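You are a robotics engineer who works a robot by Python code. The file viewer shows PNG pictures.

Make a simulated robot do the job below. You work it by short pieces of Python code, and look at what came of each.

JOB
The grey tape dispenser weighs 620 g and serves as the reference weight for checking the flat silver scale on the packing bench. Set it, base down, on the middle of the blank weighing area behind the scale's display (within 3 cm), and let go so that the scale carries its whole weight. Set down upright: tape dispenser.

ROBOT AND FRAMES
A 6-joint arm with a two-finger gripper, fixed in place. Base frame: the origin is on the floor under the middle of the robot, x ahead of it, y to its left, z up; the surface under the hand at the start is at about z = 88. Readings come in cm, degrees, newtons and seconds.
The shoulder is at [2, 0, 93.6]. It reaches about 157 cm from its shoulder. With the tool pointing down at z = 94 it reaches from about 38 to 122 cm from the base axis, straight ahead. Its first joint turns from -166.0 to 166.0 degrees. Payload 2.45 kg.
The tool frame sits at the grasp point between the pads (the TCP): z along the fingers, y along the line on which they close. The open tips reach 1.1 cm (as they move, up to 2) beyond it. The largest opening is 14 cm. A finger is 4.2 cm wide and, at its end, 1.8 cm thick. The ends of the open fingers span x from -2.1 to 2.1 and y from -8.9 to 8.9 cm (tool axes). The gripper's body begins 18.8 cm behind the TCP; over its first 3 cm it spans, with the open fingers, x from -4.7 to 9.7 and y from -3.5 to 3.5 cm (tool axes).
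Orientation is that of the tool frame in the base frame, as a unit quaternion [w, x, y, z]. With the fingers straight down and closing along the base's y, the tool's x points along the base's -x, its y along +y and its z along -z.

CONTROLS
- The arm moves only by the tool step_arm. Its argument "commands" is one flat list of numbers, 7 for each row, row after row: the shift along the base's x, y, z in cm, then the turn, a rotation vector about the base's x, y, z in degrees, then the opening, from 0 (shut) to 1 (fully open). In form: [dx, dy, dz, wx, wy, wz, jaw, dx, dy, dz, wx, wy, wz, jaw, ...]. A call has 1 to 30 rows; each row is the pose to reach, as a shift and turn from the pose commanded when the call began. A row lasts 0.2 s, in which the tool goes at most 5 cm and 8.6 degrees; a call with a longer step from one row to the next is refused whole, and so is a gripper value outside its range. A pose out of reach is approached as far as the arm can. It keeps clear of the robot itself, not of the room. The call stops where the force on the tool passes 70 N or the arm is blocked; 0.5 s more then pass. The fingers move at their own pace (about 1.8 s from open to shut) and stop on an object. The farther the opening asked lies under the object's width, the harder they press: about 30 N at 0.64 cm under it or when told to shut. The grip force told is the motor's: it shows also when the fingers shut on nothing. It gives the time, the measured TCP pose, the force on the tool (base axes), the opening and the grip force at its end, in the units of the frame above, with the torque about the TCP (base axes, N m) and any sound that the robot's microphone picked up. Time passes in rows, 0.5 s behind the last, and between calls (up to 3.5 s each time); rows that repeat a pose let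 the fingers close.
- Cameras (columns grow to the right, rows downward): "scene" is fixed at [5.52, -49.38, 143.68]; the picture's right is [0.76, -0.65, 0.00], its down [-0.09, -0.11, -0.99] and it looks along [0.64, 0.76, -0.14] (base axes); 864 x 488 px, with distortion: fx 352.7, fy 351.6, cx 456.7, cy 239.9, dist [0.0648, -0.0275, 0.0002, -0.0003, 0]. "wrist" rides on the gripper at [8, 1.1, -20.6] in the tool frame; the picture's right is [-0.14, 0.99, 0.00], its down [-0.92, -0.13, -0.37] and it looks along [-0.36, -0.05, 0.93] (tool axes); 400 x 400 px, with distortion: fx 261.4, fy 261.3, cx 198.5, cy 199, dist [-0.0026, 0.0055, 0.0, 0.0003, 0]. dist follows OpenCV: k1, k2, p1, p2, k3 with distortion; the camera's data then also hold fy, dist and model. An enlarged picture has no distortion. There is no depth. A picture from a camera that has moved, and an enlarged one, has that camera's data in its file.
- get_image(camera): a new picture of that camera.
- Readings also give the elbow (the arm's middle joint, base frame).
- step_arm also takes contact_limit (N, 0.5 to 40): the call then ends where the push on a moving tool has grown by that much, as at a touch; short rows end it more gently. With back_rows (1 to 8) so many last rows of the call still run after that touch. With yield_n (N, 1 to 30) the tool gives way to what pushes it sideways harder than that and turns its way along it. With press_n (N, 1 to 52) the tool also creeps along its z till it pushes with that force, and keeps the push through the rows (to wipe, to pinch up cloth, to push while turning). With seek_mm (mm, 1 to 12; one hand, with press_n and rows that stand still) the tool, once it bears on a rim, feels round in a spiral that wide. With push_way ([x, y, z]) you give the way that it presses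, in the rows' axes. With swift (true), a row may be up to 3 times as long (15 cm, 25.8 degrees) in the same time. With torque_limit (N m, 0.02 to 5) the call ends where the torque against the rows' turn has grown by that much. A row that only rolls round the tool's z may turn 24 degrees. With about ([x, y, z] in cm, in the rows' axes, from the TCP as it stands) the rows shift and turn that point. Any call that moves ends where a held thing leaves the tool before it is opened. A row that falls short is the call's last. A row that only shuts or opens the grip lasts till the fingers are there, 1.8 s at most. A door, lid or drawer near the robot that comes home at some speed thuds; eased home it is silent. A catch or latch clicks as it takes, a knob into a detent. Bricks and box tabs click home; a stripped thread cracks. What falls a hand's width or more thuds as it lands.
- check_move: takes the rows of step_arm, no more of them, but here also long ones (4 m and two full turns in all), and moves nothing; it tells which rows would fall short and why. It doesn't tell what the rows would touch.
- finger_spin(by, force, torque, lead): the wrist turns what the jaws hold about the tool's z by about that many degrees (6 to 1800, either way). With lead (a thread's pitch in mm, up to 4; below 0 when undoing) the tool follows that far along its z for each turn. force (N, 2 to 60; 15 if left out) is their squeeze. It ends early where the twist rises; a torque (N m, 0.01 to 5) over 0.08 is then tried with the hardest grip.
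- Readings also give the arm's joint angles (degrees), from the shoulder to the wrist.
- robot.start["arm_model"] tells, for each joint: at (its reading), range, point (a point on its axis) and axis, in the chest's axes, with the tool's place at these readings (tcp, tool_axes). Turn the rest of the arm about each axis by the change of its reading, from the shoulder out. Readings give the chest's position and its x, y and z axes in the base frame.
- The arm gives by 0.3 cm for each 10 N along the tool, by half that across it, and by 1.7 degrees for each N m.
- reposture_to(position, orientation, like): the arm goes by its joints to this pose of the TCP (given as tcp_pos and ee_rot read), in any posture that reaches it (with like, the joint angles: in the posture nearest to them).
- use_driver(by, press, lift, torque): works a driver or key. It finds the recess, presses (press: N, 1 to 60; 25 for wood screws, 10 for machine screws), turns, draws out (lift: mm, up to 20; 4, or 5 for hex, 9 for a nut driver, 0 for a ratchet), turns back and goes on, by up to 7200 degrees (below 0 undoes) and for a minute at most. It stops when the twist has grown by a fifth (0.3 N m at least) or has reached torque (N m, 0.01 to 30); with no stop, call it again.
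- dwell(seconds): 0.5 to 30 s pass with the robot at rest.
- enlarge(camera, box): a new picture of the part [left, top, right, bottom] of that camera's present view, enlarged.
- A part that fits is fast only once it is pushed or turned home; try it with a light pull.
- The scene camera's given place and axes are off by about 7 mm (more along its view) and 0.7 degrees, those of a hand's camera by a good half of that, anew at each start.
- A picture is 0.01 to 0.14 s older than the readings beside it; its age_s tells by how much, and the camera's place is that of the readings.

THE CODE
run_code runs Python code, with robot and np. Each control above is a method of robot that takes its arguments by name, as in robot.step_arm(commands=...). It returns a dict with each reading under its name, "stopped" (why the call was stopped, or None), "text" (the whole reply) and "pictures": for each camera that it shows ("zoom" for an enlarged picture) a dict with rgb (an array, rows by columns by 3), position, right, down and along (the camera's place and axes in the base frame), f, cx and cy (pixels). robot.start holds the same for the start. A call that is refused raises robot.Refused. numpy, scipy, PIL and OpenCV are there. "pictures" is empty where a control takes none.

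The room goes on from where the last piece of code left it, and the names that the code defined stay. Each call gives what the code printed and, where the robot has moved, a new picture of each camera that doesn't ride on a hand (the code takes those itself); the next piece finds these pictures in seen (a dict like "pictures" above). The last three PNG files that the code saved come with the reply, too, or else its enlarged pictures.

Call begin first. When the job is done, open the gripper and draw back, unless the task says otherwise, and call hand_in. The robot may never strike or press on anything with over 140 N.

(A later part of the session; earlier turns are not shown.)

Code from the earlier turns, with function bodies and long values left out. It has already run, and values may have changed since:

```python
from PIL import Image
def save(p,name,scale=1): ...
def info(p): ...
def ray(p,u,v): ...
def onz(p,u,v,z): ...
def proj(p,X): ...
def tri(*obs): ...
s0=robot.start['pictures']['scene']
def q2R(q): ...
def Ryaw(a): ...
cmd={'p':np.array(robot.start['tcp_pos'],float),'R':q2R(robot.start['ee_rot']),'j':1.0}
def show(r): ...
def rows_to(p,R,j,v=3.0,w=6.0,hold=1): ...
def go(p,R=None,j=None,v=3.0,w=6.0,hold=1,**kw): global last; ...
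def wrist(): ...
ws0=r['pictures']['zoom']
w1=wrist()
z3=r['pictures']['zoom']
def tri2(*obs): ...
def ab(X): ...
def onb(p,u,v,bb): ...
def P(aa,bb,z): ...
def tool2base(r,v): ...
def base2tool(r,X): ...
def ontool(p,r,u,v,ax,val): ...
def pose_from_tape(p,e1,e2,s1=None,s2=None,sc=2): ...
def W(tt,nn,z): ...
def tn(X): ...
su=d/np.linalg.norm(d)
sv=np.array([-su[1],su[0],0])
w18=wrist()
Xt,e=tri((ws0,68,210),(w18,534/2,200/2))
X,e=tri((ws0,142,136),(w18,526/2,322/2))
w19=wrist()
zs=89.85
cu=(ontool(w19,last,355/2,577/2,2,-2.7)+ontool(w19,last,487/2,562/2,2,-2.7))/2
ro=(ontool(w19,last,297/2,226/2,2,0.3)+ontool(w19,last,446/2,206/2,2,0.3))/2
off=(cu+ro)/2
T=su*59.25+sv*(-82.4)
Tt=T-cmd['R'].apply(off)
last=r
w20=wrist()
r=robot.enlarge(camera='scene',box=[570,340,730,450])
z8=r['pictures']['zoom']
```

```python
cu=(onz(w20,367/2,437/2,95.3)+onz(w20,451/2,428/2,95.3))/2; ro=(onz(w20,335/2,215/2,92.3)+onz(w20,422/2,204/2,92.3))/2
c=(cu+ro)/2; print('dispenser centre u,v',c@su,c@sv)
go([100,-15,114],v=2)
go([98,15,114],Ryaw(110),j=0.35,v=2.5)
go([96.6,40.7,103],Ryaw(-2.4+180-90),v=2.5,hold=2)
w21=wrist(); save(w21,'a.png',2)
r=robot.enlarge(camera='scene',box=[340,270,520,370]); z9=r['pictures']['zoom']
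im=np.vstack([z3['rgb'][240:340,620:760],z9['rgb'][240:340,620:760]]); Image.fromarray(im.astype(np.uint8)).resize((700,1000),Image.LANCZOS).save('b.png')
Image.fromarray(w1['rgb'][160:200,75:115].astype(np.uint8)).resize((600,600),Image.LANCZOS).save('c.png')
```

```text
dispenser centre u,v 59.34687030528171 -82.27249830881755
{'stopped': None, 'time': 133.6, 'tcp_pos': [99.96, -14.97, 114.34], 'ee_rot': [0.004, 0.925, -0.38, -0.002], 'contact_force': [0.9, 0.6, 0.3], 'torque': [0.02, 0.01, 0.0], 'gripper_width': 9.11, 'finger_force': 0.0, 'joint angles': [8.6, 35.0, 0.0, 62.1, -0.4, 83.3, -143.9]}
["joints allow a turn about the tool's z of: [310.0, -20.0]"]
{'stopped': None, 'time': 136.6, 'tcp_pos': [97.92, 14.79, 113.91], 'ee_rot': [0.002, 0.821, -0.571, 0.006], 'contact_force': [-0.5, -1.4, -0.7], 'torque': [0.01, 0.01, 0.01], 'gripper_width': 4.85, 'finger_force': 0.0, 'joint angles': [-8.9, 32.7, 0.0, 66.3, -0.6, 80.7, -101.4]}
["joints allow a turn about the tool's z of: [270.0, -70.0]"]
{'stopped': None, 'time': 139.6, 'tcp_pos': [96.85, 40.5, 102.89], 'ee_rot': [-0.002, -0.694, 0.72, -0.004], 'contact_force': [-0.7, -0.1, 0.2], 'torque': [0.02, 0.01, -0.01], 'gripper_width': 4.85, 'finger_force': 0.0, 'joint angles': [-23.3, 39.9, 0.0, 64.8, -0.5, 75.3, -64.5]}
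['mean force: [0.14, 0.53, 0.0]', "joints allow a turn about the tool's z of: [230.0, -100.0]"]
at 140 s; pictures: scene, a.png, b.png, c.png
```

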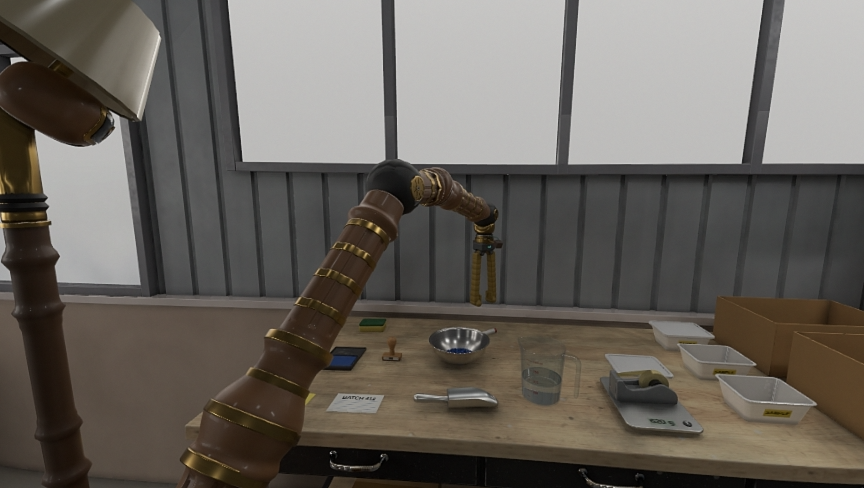

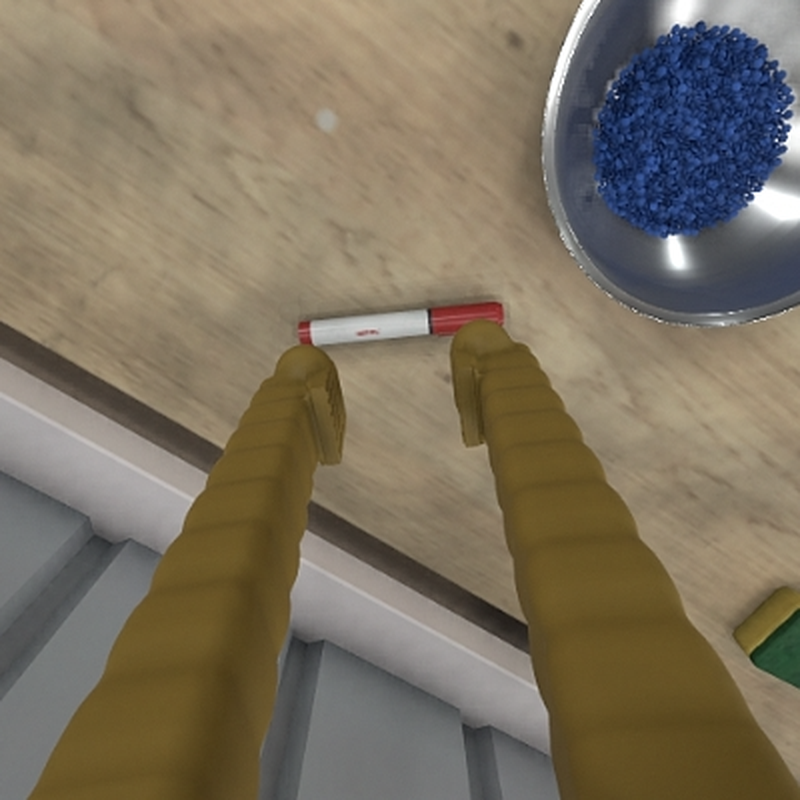

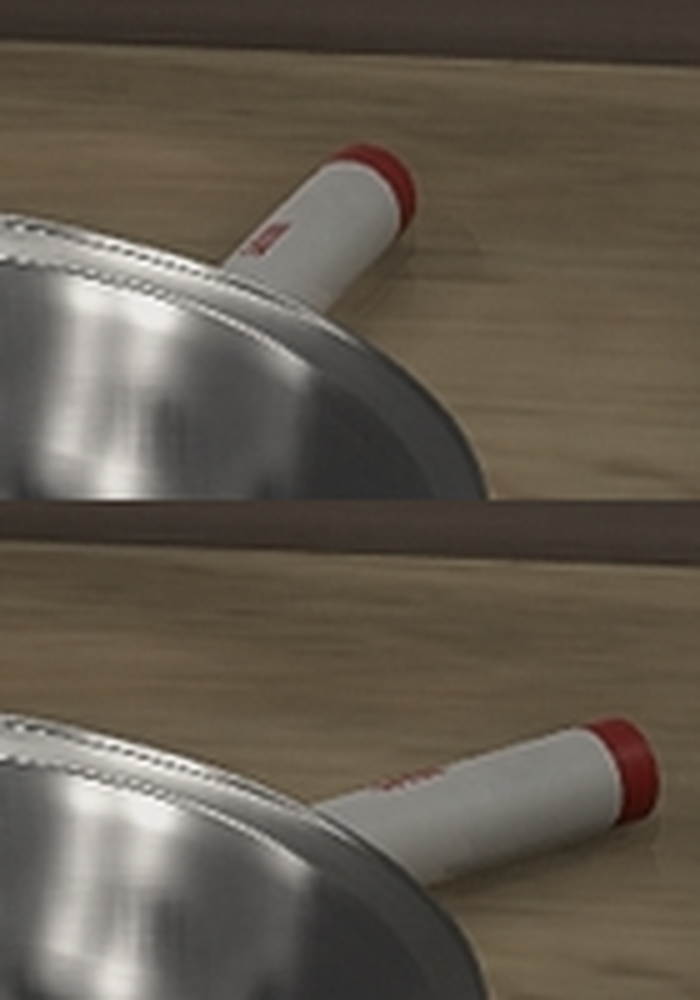

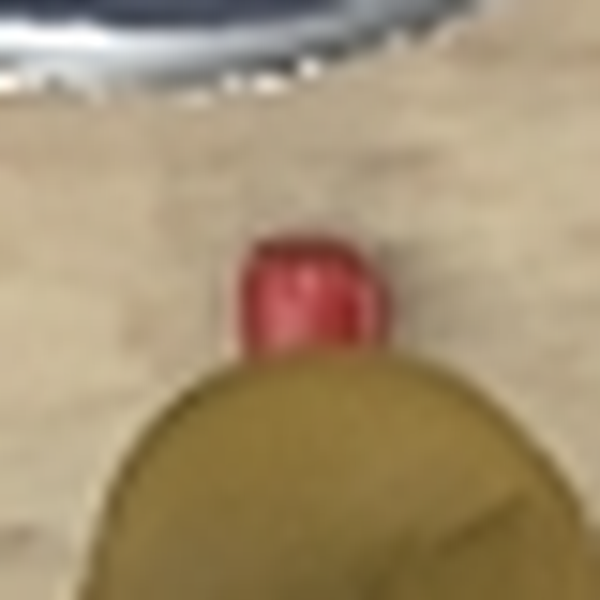

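```python
zm=89.05
cap=onz(w21,503/2,314/2,zm); far=onz(w21,298/2,333/2,zm); print('now',cap,far,np.linalg.norm(far-cap))
f0=onz(z3,620+372/5,240+192/5,zm); f1=onz(z9,620+620/5,240+270/5,zm); print('scene far old/new',f0,f1)
m0=onz(z3,620+275/5,240+292/5,zm); m1=onz(z9,620+375/5,240+345/5,zm)
print('scene headings',np.degrees(np.arctan2(*(f0-m0)[1::-1])),np.degrees(np.arctan2(*(f1-m1)[1::-1])))
far0=far+(f0-f1); cap0=onz(w1,75+305/15-0.5,160+245/15-0.5,zm); print('old',cap0,far0,np.linalg.norm(far0-cap0),np.degrees(np.arctan2(*(far0-cap0)[1::-1])))
h1=np.degrees(np.arctan2(*(far-cap)[1::-1])); M1=(cap+far)/2; M1[2]=0; print(h1,M1)
go(M1+[0,0,103],Ryaw(h1),j=0.28,w=6)
go(M1+[0,0,94],v=1.0,contact_limit=4,hold=2)
w22=wrist(); save(w22,'a.png',2)
```

```text
now [89.83 41.09 89.05] [103.59  40.01  89.05] 13.798878634133716
scene far old/new [101.4   46.36  89.05] [102.15  41.42  89.05]
scene headings 25.328164238447638 -4.728074168766218
old [90.11 39.46 89.05] [102.84  44.94  89.05] 13.852651709918355 23.303535389997307
-4.513280993409651 [96.71 40.55  0.  ]
{'stopped': None, 'time': 143.2, 'tcp_pos': [96.58, 40.53, 103.0], 'ee_rot': [-0.004, 0.04, 0.999, -0.002], 'contact_force': [0.7, -0.1, -0.3], 'torque': [0.01, 0.02, -0.01], 'gripper_width': 3.96, 'finger_force': 0.1, 'joint angles': [-23.2, 40.2, 0.0, 64.1, -0.2, 76.3, 27.8]}
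["joints allow a turn about the tool's z of: [140.0, -200.0]"]
{'stopped': None, 'time': 147.4, 'tcp_pos': [96.58, 40.51, 94.05], 'ee_rot': [-0.004, 0.039, 0.999, -0.002], 'contact_force': [-0.5, -0.3, -0.6], 'torque': [-0.02, 0.0, 0.01], 'gripper_width': 3.96, 'finger_force': 0.0, 'joint angles': [-23.2, 42.1, 0.0, 70.0, -0.2, 68.5, 27.7]}
['mean force: [-0.07, -0.01, -0.37]', "joints allow a turn about the tool's z of: [140.0, -200.0]"]
at 147 s; pictures: scene, a.png
```

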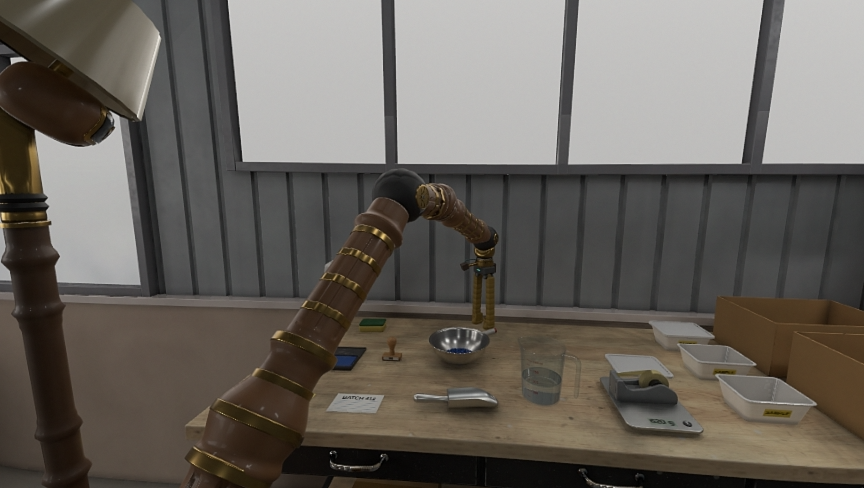

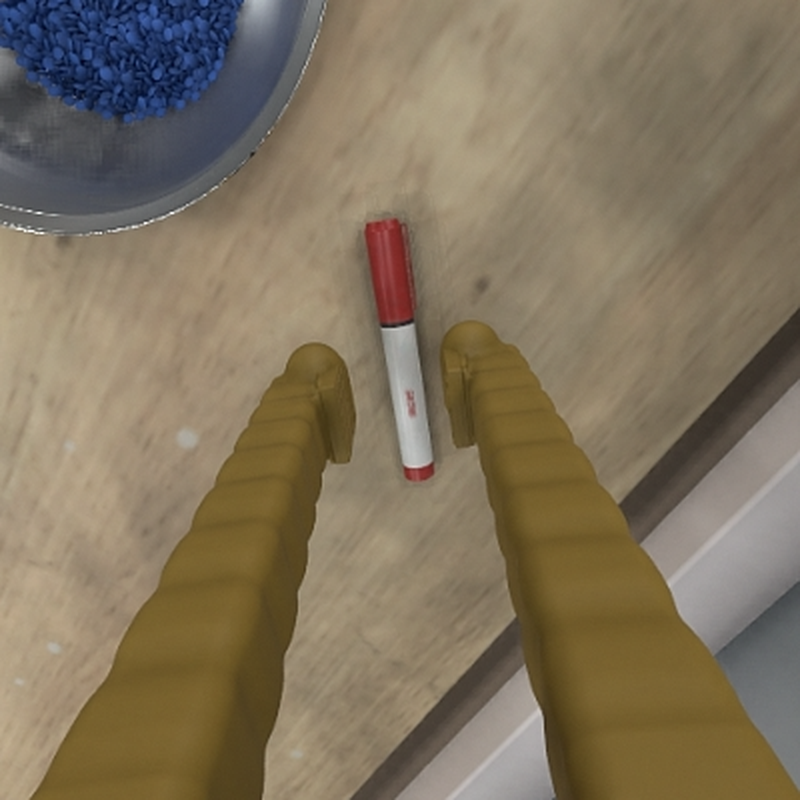

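```python
cap=onz(w22,382/2,221/2,zm); far=onz(w22,419/2,477/2,zm); h1=np.degrees(np.arctan2(*(far-cap)[1::-1])); M1=(cap+far)/2; M1[2]=0; print(h1,M1,base2tool(last,M1+[0,0,zm]))
go(M1+[0,0,92],Ryaw(h1),v=0.4,contact_limit=3)
r=go(M1+[0,0,90.35],v=0.12,contact_limit=3,hold=3)
r=go(cmd['p'],j=1.45/14,hold=5)
w23=wrist(); save(w23,'a.png',2)
```

```text
-4.276341124962531 [96.75 40.74  0.  ] [-0.19  0.26  5.  ]
{'stopped': None, 'time': 149.0, 'tcp_pos': [96.66, 40.74, 92.02], 'ee_rot': [-0.005, 0.034, 0.999, -0.004], 'contact_force': [0.0, 0.6, -0.4], 'torque': [-0.04, 0.0, 0.03], 'gripper_width': 3.96, 'finger_force': 0.0, 'joint angles': [-23.3, 42.8, 0.0, 70.9, -0.2, 67.0, 27.2]}
["joints allow a turn about the tool's z of: [140.0, -200.0]"]
{'stopped': None, 'time': 152.6, 'tcp_pos': [96.66, 40.74, 90.38], 'ee_rot': [-0.005, 0.034, 0.999, -0.004], 'contact_force': [0.1, -0.1, 0.3], 'torque': [-0.02, -0.04, 0.01], 'gripper_width': 3.96, 'finger_force': 0.0, 'joint angles': [-23.3, 43.3, 0.0, 71.6, -0.2, 65.8, 27.3]}
['mean force: [-0.08, -0.18, -0.26]', "joints allow a turn about the tool's z of: [140.0, -200.0]"]
{'stopped': None, 'time': 154.6, 'tcp_pos': [96.69, 40.75, 90.39], 'ee_rot': [-0.005, 0.034, 0.999, -0.004], 'contact_force': [0.5, -0.7, -1.0], 'torque': [-0.01, -0.01, -0.04], 'gripper_width': 1.51, 'finger_force': 1.8, 'joint angles': [-23.3, 43.4, 0.0, 71.5, -0.2, 65.8, 27.3]}
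['mean force: [0.18, 0.07, 0.17]', "joints allow a turn about the tool's z of: [140.0, -200.0]"]
at 155 s; pictures: scene, a.png
```

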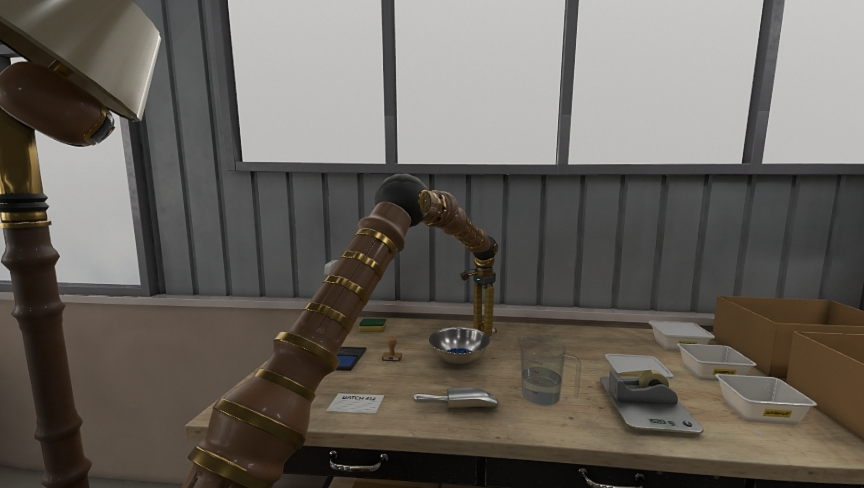

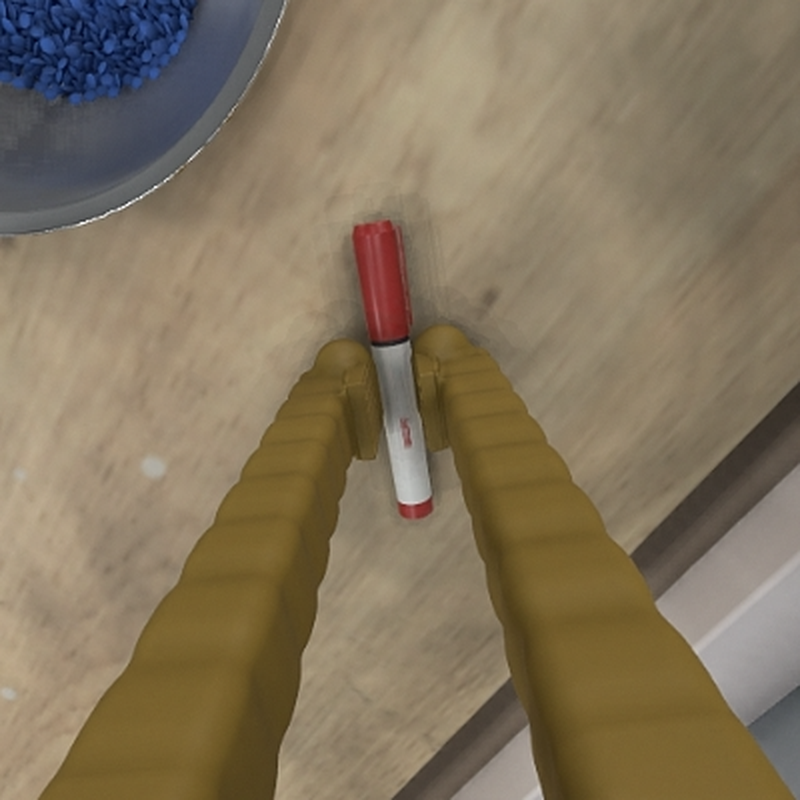

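```python
M0=(cap0+far0)/2; M0[2]=0
r=go(M0+[0,0.1,90.38],Ryaw(23.8),v=0.2,w=1.5,hold=3)
r=go(cmd['p'],j=0.28,hold=4)
r=go(cmd['p']+[0,0,10],v=1.0,hold=2)
w24=wrist(); save(w24,'a.png',2)
r=robot.enlarge(camera='scene',box=[340,270,520,370]); z10=r['pictures']['zoom']
im=np.vstack([z3['rgb'][180:480],z10['rgb'][180:480]]); Image.fromarray(im.astype(np.uint8)).save('b.png')
```

```text
{'stopped': None, 'time': 159.1, 'tcp_pos': [96.36, 42.22, 90.44], 'ee_rot': [-0.002, -0.207, 0.978, -0.003], 'contact_force': [0.3, -0.4, 0.1], 'torque': [-0.01, -0.01, -0.03], 'gripper_width': 1.51, 'finger_force': 2.0, 'joint angles': [-24.2, 43.5, 0.0, 71.2, -0.3, 65.7, 0.4]}
['mean force: [0.07, -0.07, -0.21]', "joints allow a turn about the tool's z of: [170.0, -170.0]"]
{'stopped': None, 'time': 160.9, 'tcp_pos': [96.39, 42.24, 90.46], 'ee_rot': [-0.002, -0.207, 0.978, -0.003], 'contact_force': [-0.2, 0.0, 0.2], 'torque': [-0.01, 0.03, -0.04], 'gripper_width': 3.89, 'finger_force': 0.0, 'joint angles': [-24.2, 43.5, 0.0, 71.1, -0.3, 65.8, 0.4]}
['mean force: [0.04, 0.06, 0.15]', "joints allow a turn about the tool's z of: [170.0, -170.0]"]
{'stopped': None, 'time': 163.4, 'tcp_pos': [96.39, 42.21, 100.41], 'ee_rot': [-0.002, -0.207, 0.978, -0.003], 'contact_force': [-0.2, -0.4, 0.2], 'torque': [-0.01, 0.01, -0.03], 'gripper_width': 3.89, 'finger_force': 0.0, 'joint angles': [-24.2, 41.0, 0.0, 65.2, -0.3, 74.1, 0.4]}
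['mean force: [0.17, 0.46, 0.37]', "joints allow a turn about the tool's z of: [170.0, -170.0]"]
at 163 s; pictures: scene, a.png, b.png
```

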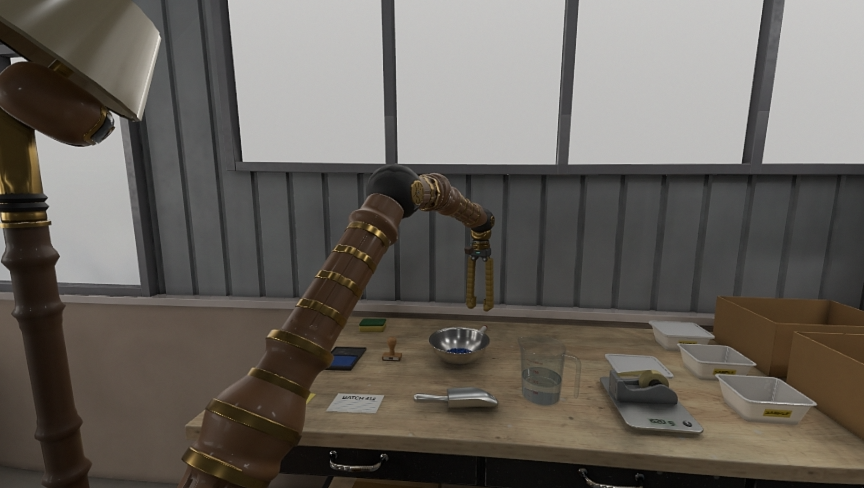

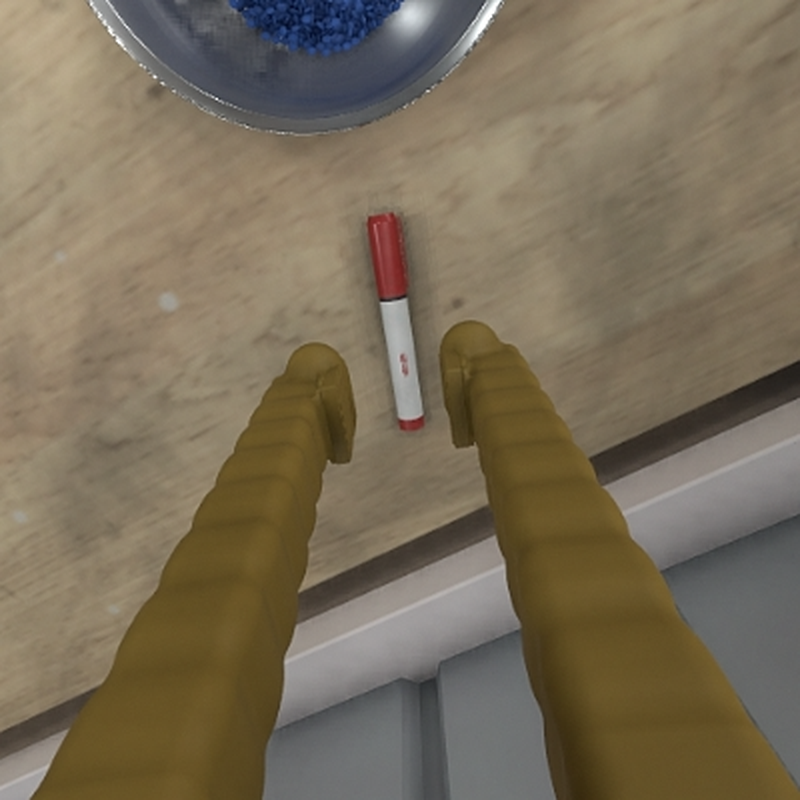

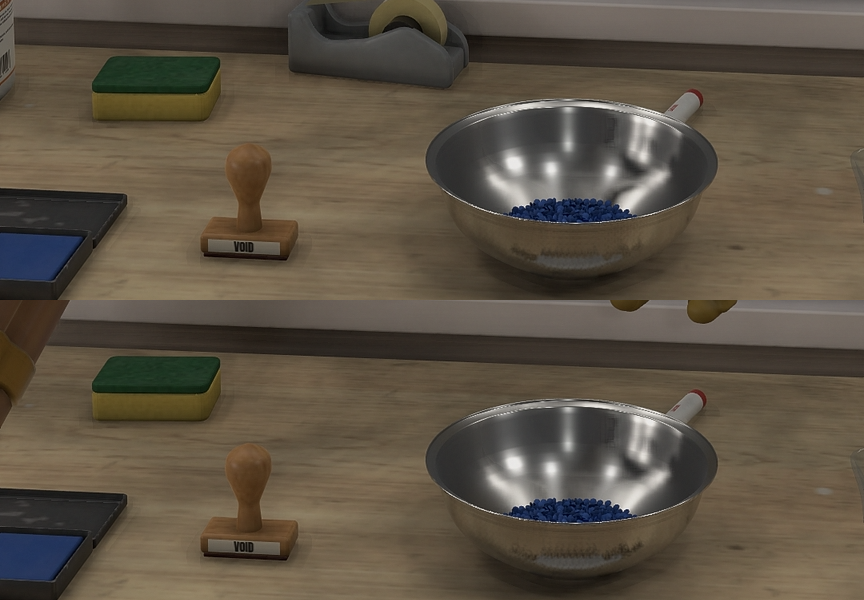

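```python
go([90,36,122],Ryaw(15),j=1.0,v=2.5)
go([78,-10,122],Ryaw(0),v=3,hold=2)
r=robot.dwell(seconds=3); show(r)
w25=wrist(); save(w25,'a.png',2)
r=robot.enlarge(camera='scene',box=[570,340,730,450]); z11=r['pictures']['zoom']; save(z11,'b.png')
s1=robot.get_image(camera='scene')['pictures']['scene']
Image.fromarray(np.vstack([s0['rgb'][250:470,240:],s1['rgb'][250:470,240:]]).astype(np.uint8)).resize((1248,880),Image.LANCZOS).save('c.png')
```

```text
{'stopped': None, 'time': 166.1, 'tcp_pos': [89.96, 36.07, 122.27], 'ee_rot': [-0.002, -0.132, 0.991, -0.003], 'contact_force': [1.2, -0.3, -0.6], 'torque': [-0.01, 0.02, -0.04], 'gripper_width': 13.99, 'finger_force': 0.0, 'joint angles': [-22.4, 31.0, 0.0, 60.7, -0.2, 88.6, 7.1]}
["joints allow a turn about the tool's z of: [160.0, -180.0]"]
{'stopped': None, 'time': 170.1, 'tcp_pos': [77.99, -9.86, 122.15], 'ee_rot': [-0.004, -0.004, 1.0, -0.001], 'contact_force': [-0.5, -0.3, 0.1], 'torque': [0.03, 0.0, -0.03], 'gripper_width': 13.99, 'finger_force': 0.0, 'joint angles': [7.3, 14.2, 0.0, 87.2, -0.2, 78.9, -7.7]}
['mean force: [-0.18, -0.33, -0.01]', "joints allow a turn about the tool's z of: [180.0, -160.0]"]
{'stopped': None, 'time': 173.1, 'tcp_pos': [77.99, -9.85, 122.15], 'ee_rot': [-0.004, -0.004, 1.0, -0.002], 'contact_force': [0.5, 0.4, -0.9], 'torque': [0.0, -0.03, 0.03], 'gripper_width': 13.99, 'finger_force': 0.1, 'joint angles': [7.3, 14.3, 0.0, 87.1, -0.2, 78.9, -7.7]}
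['mean force: [0.01, 0.16, 0.06]']
at 173 s; pictures: scene, a.png, b.png, c.png
```

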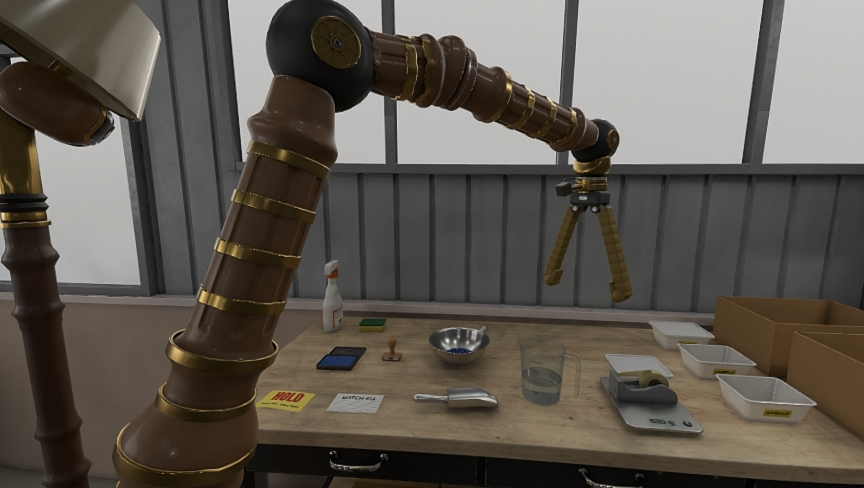

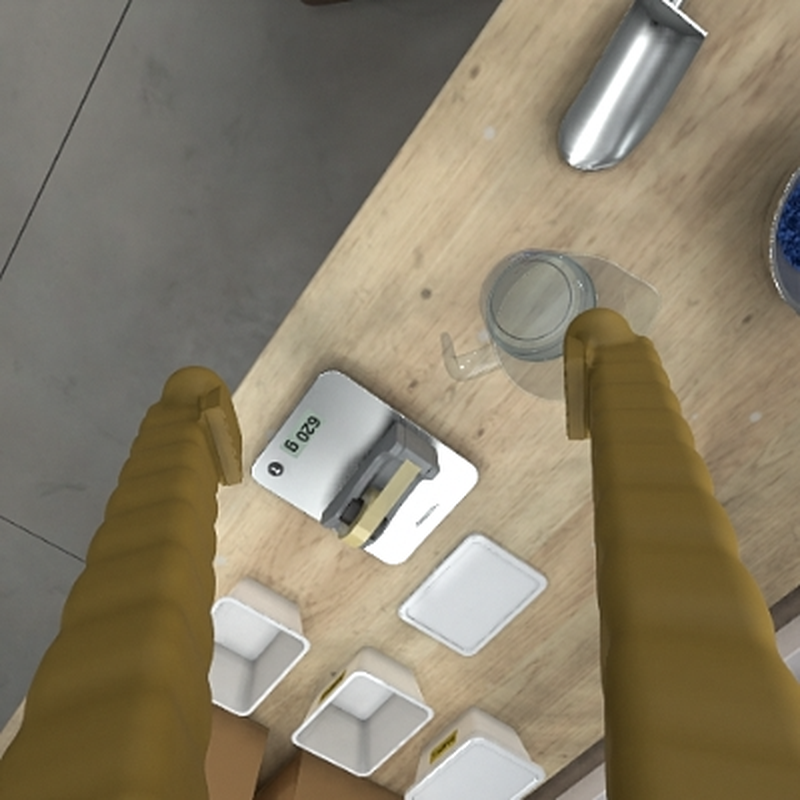

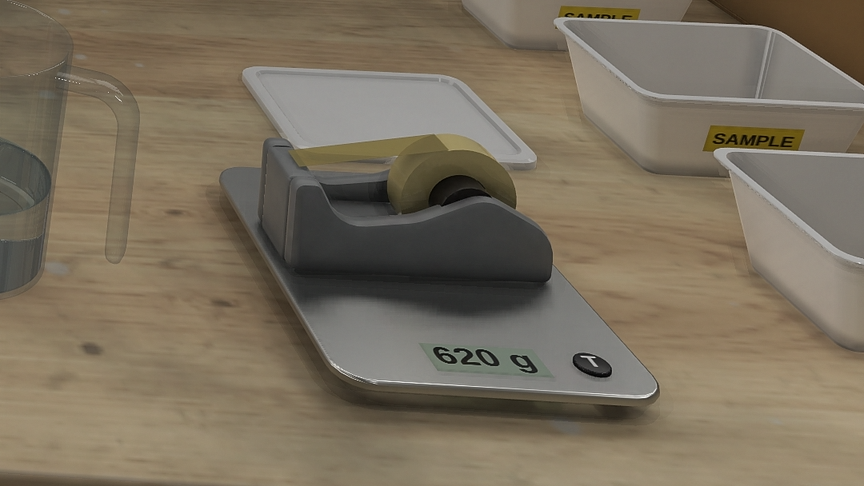

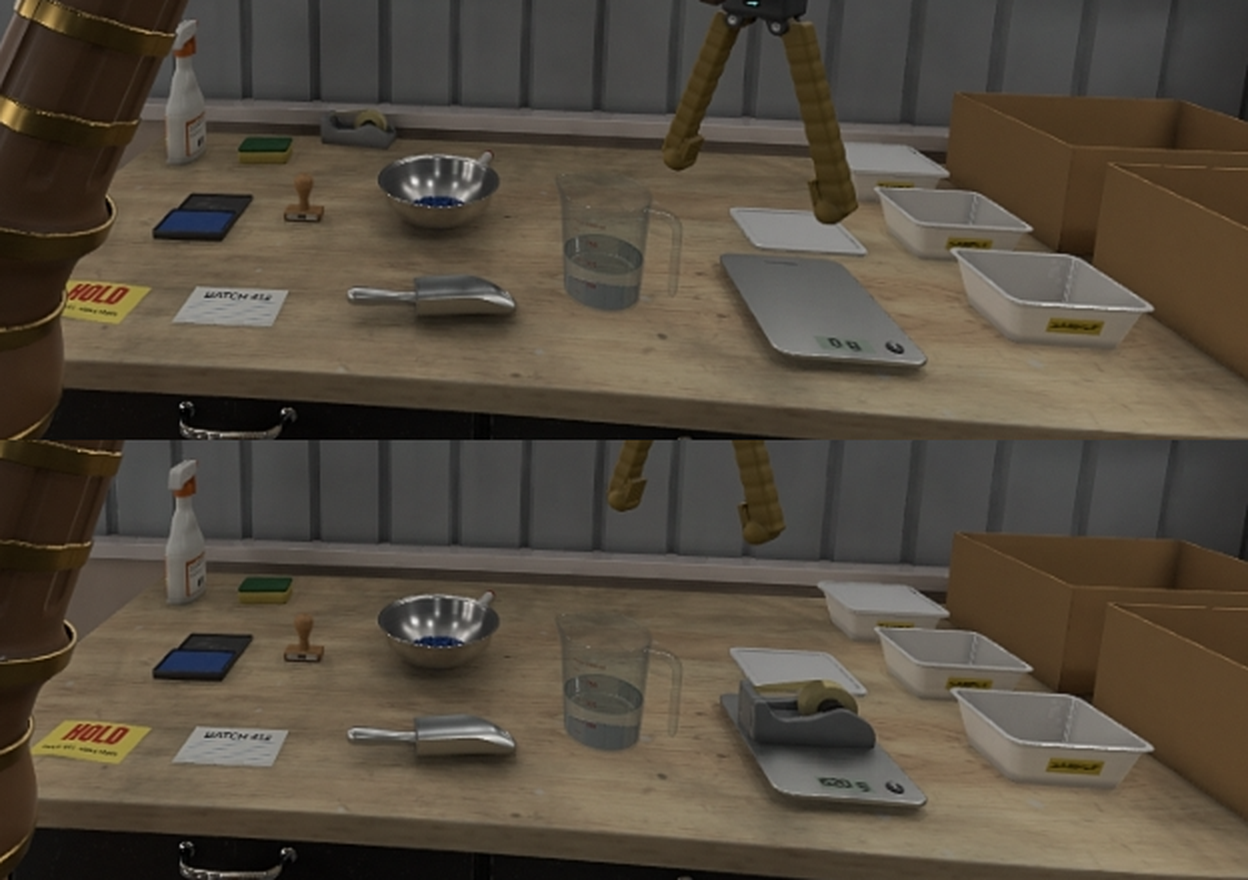

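Request:
hand_in()

```text
Handed in.
```

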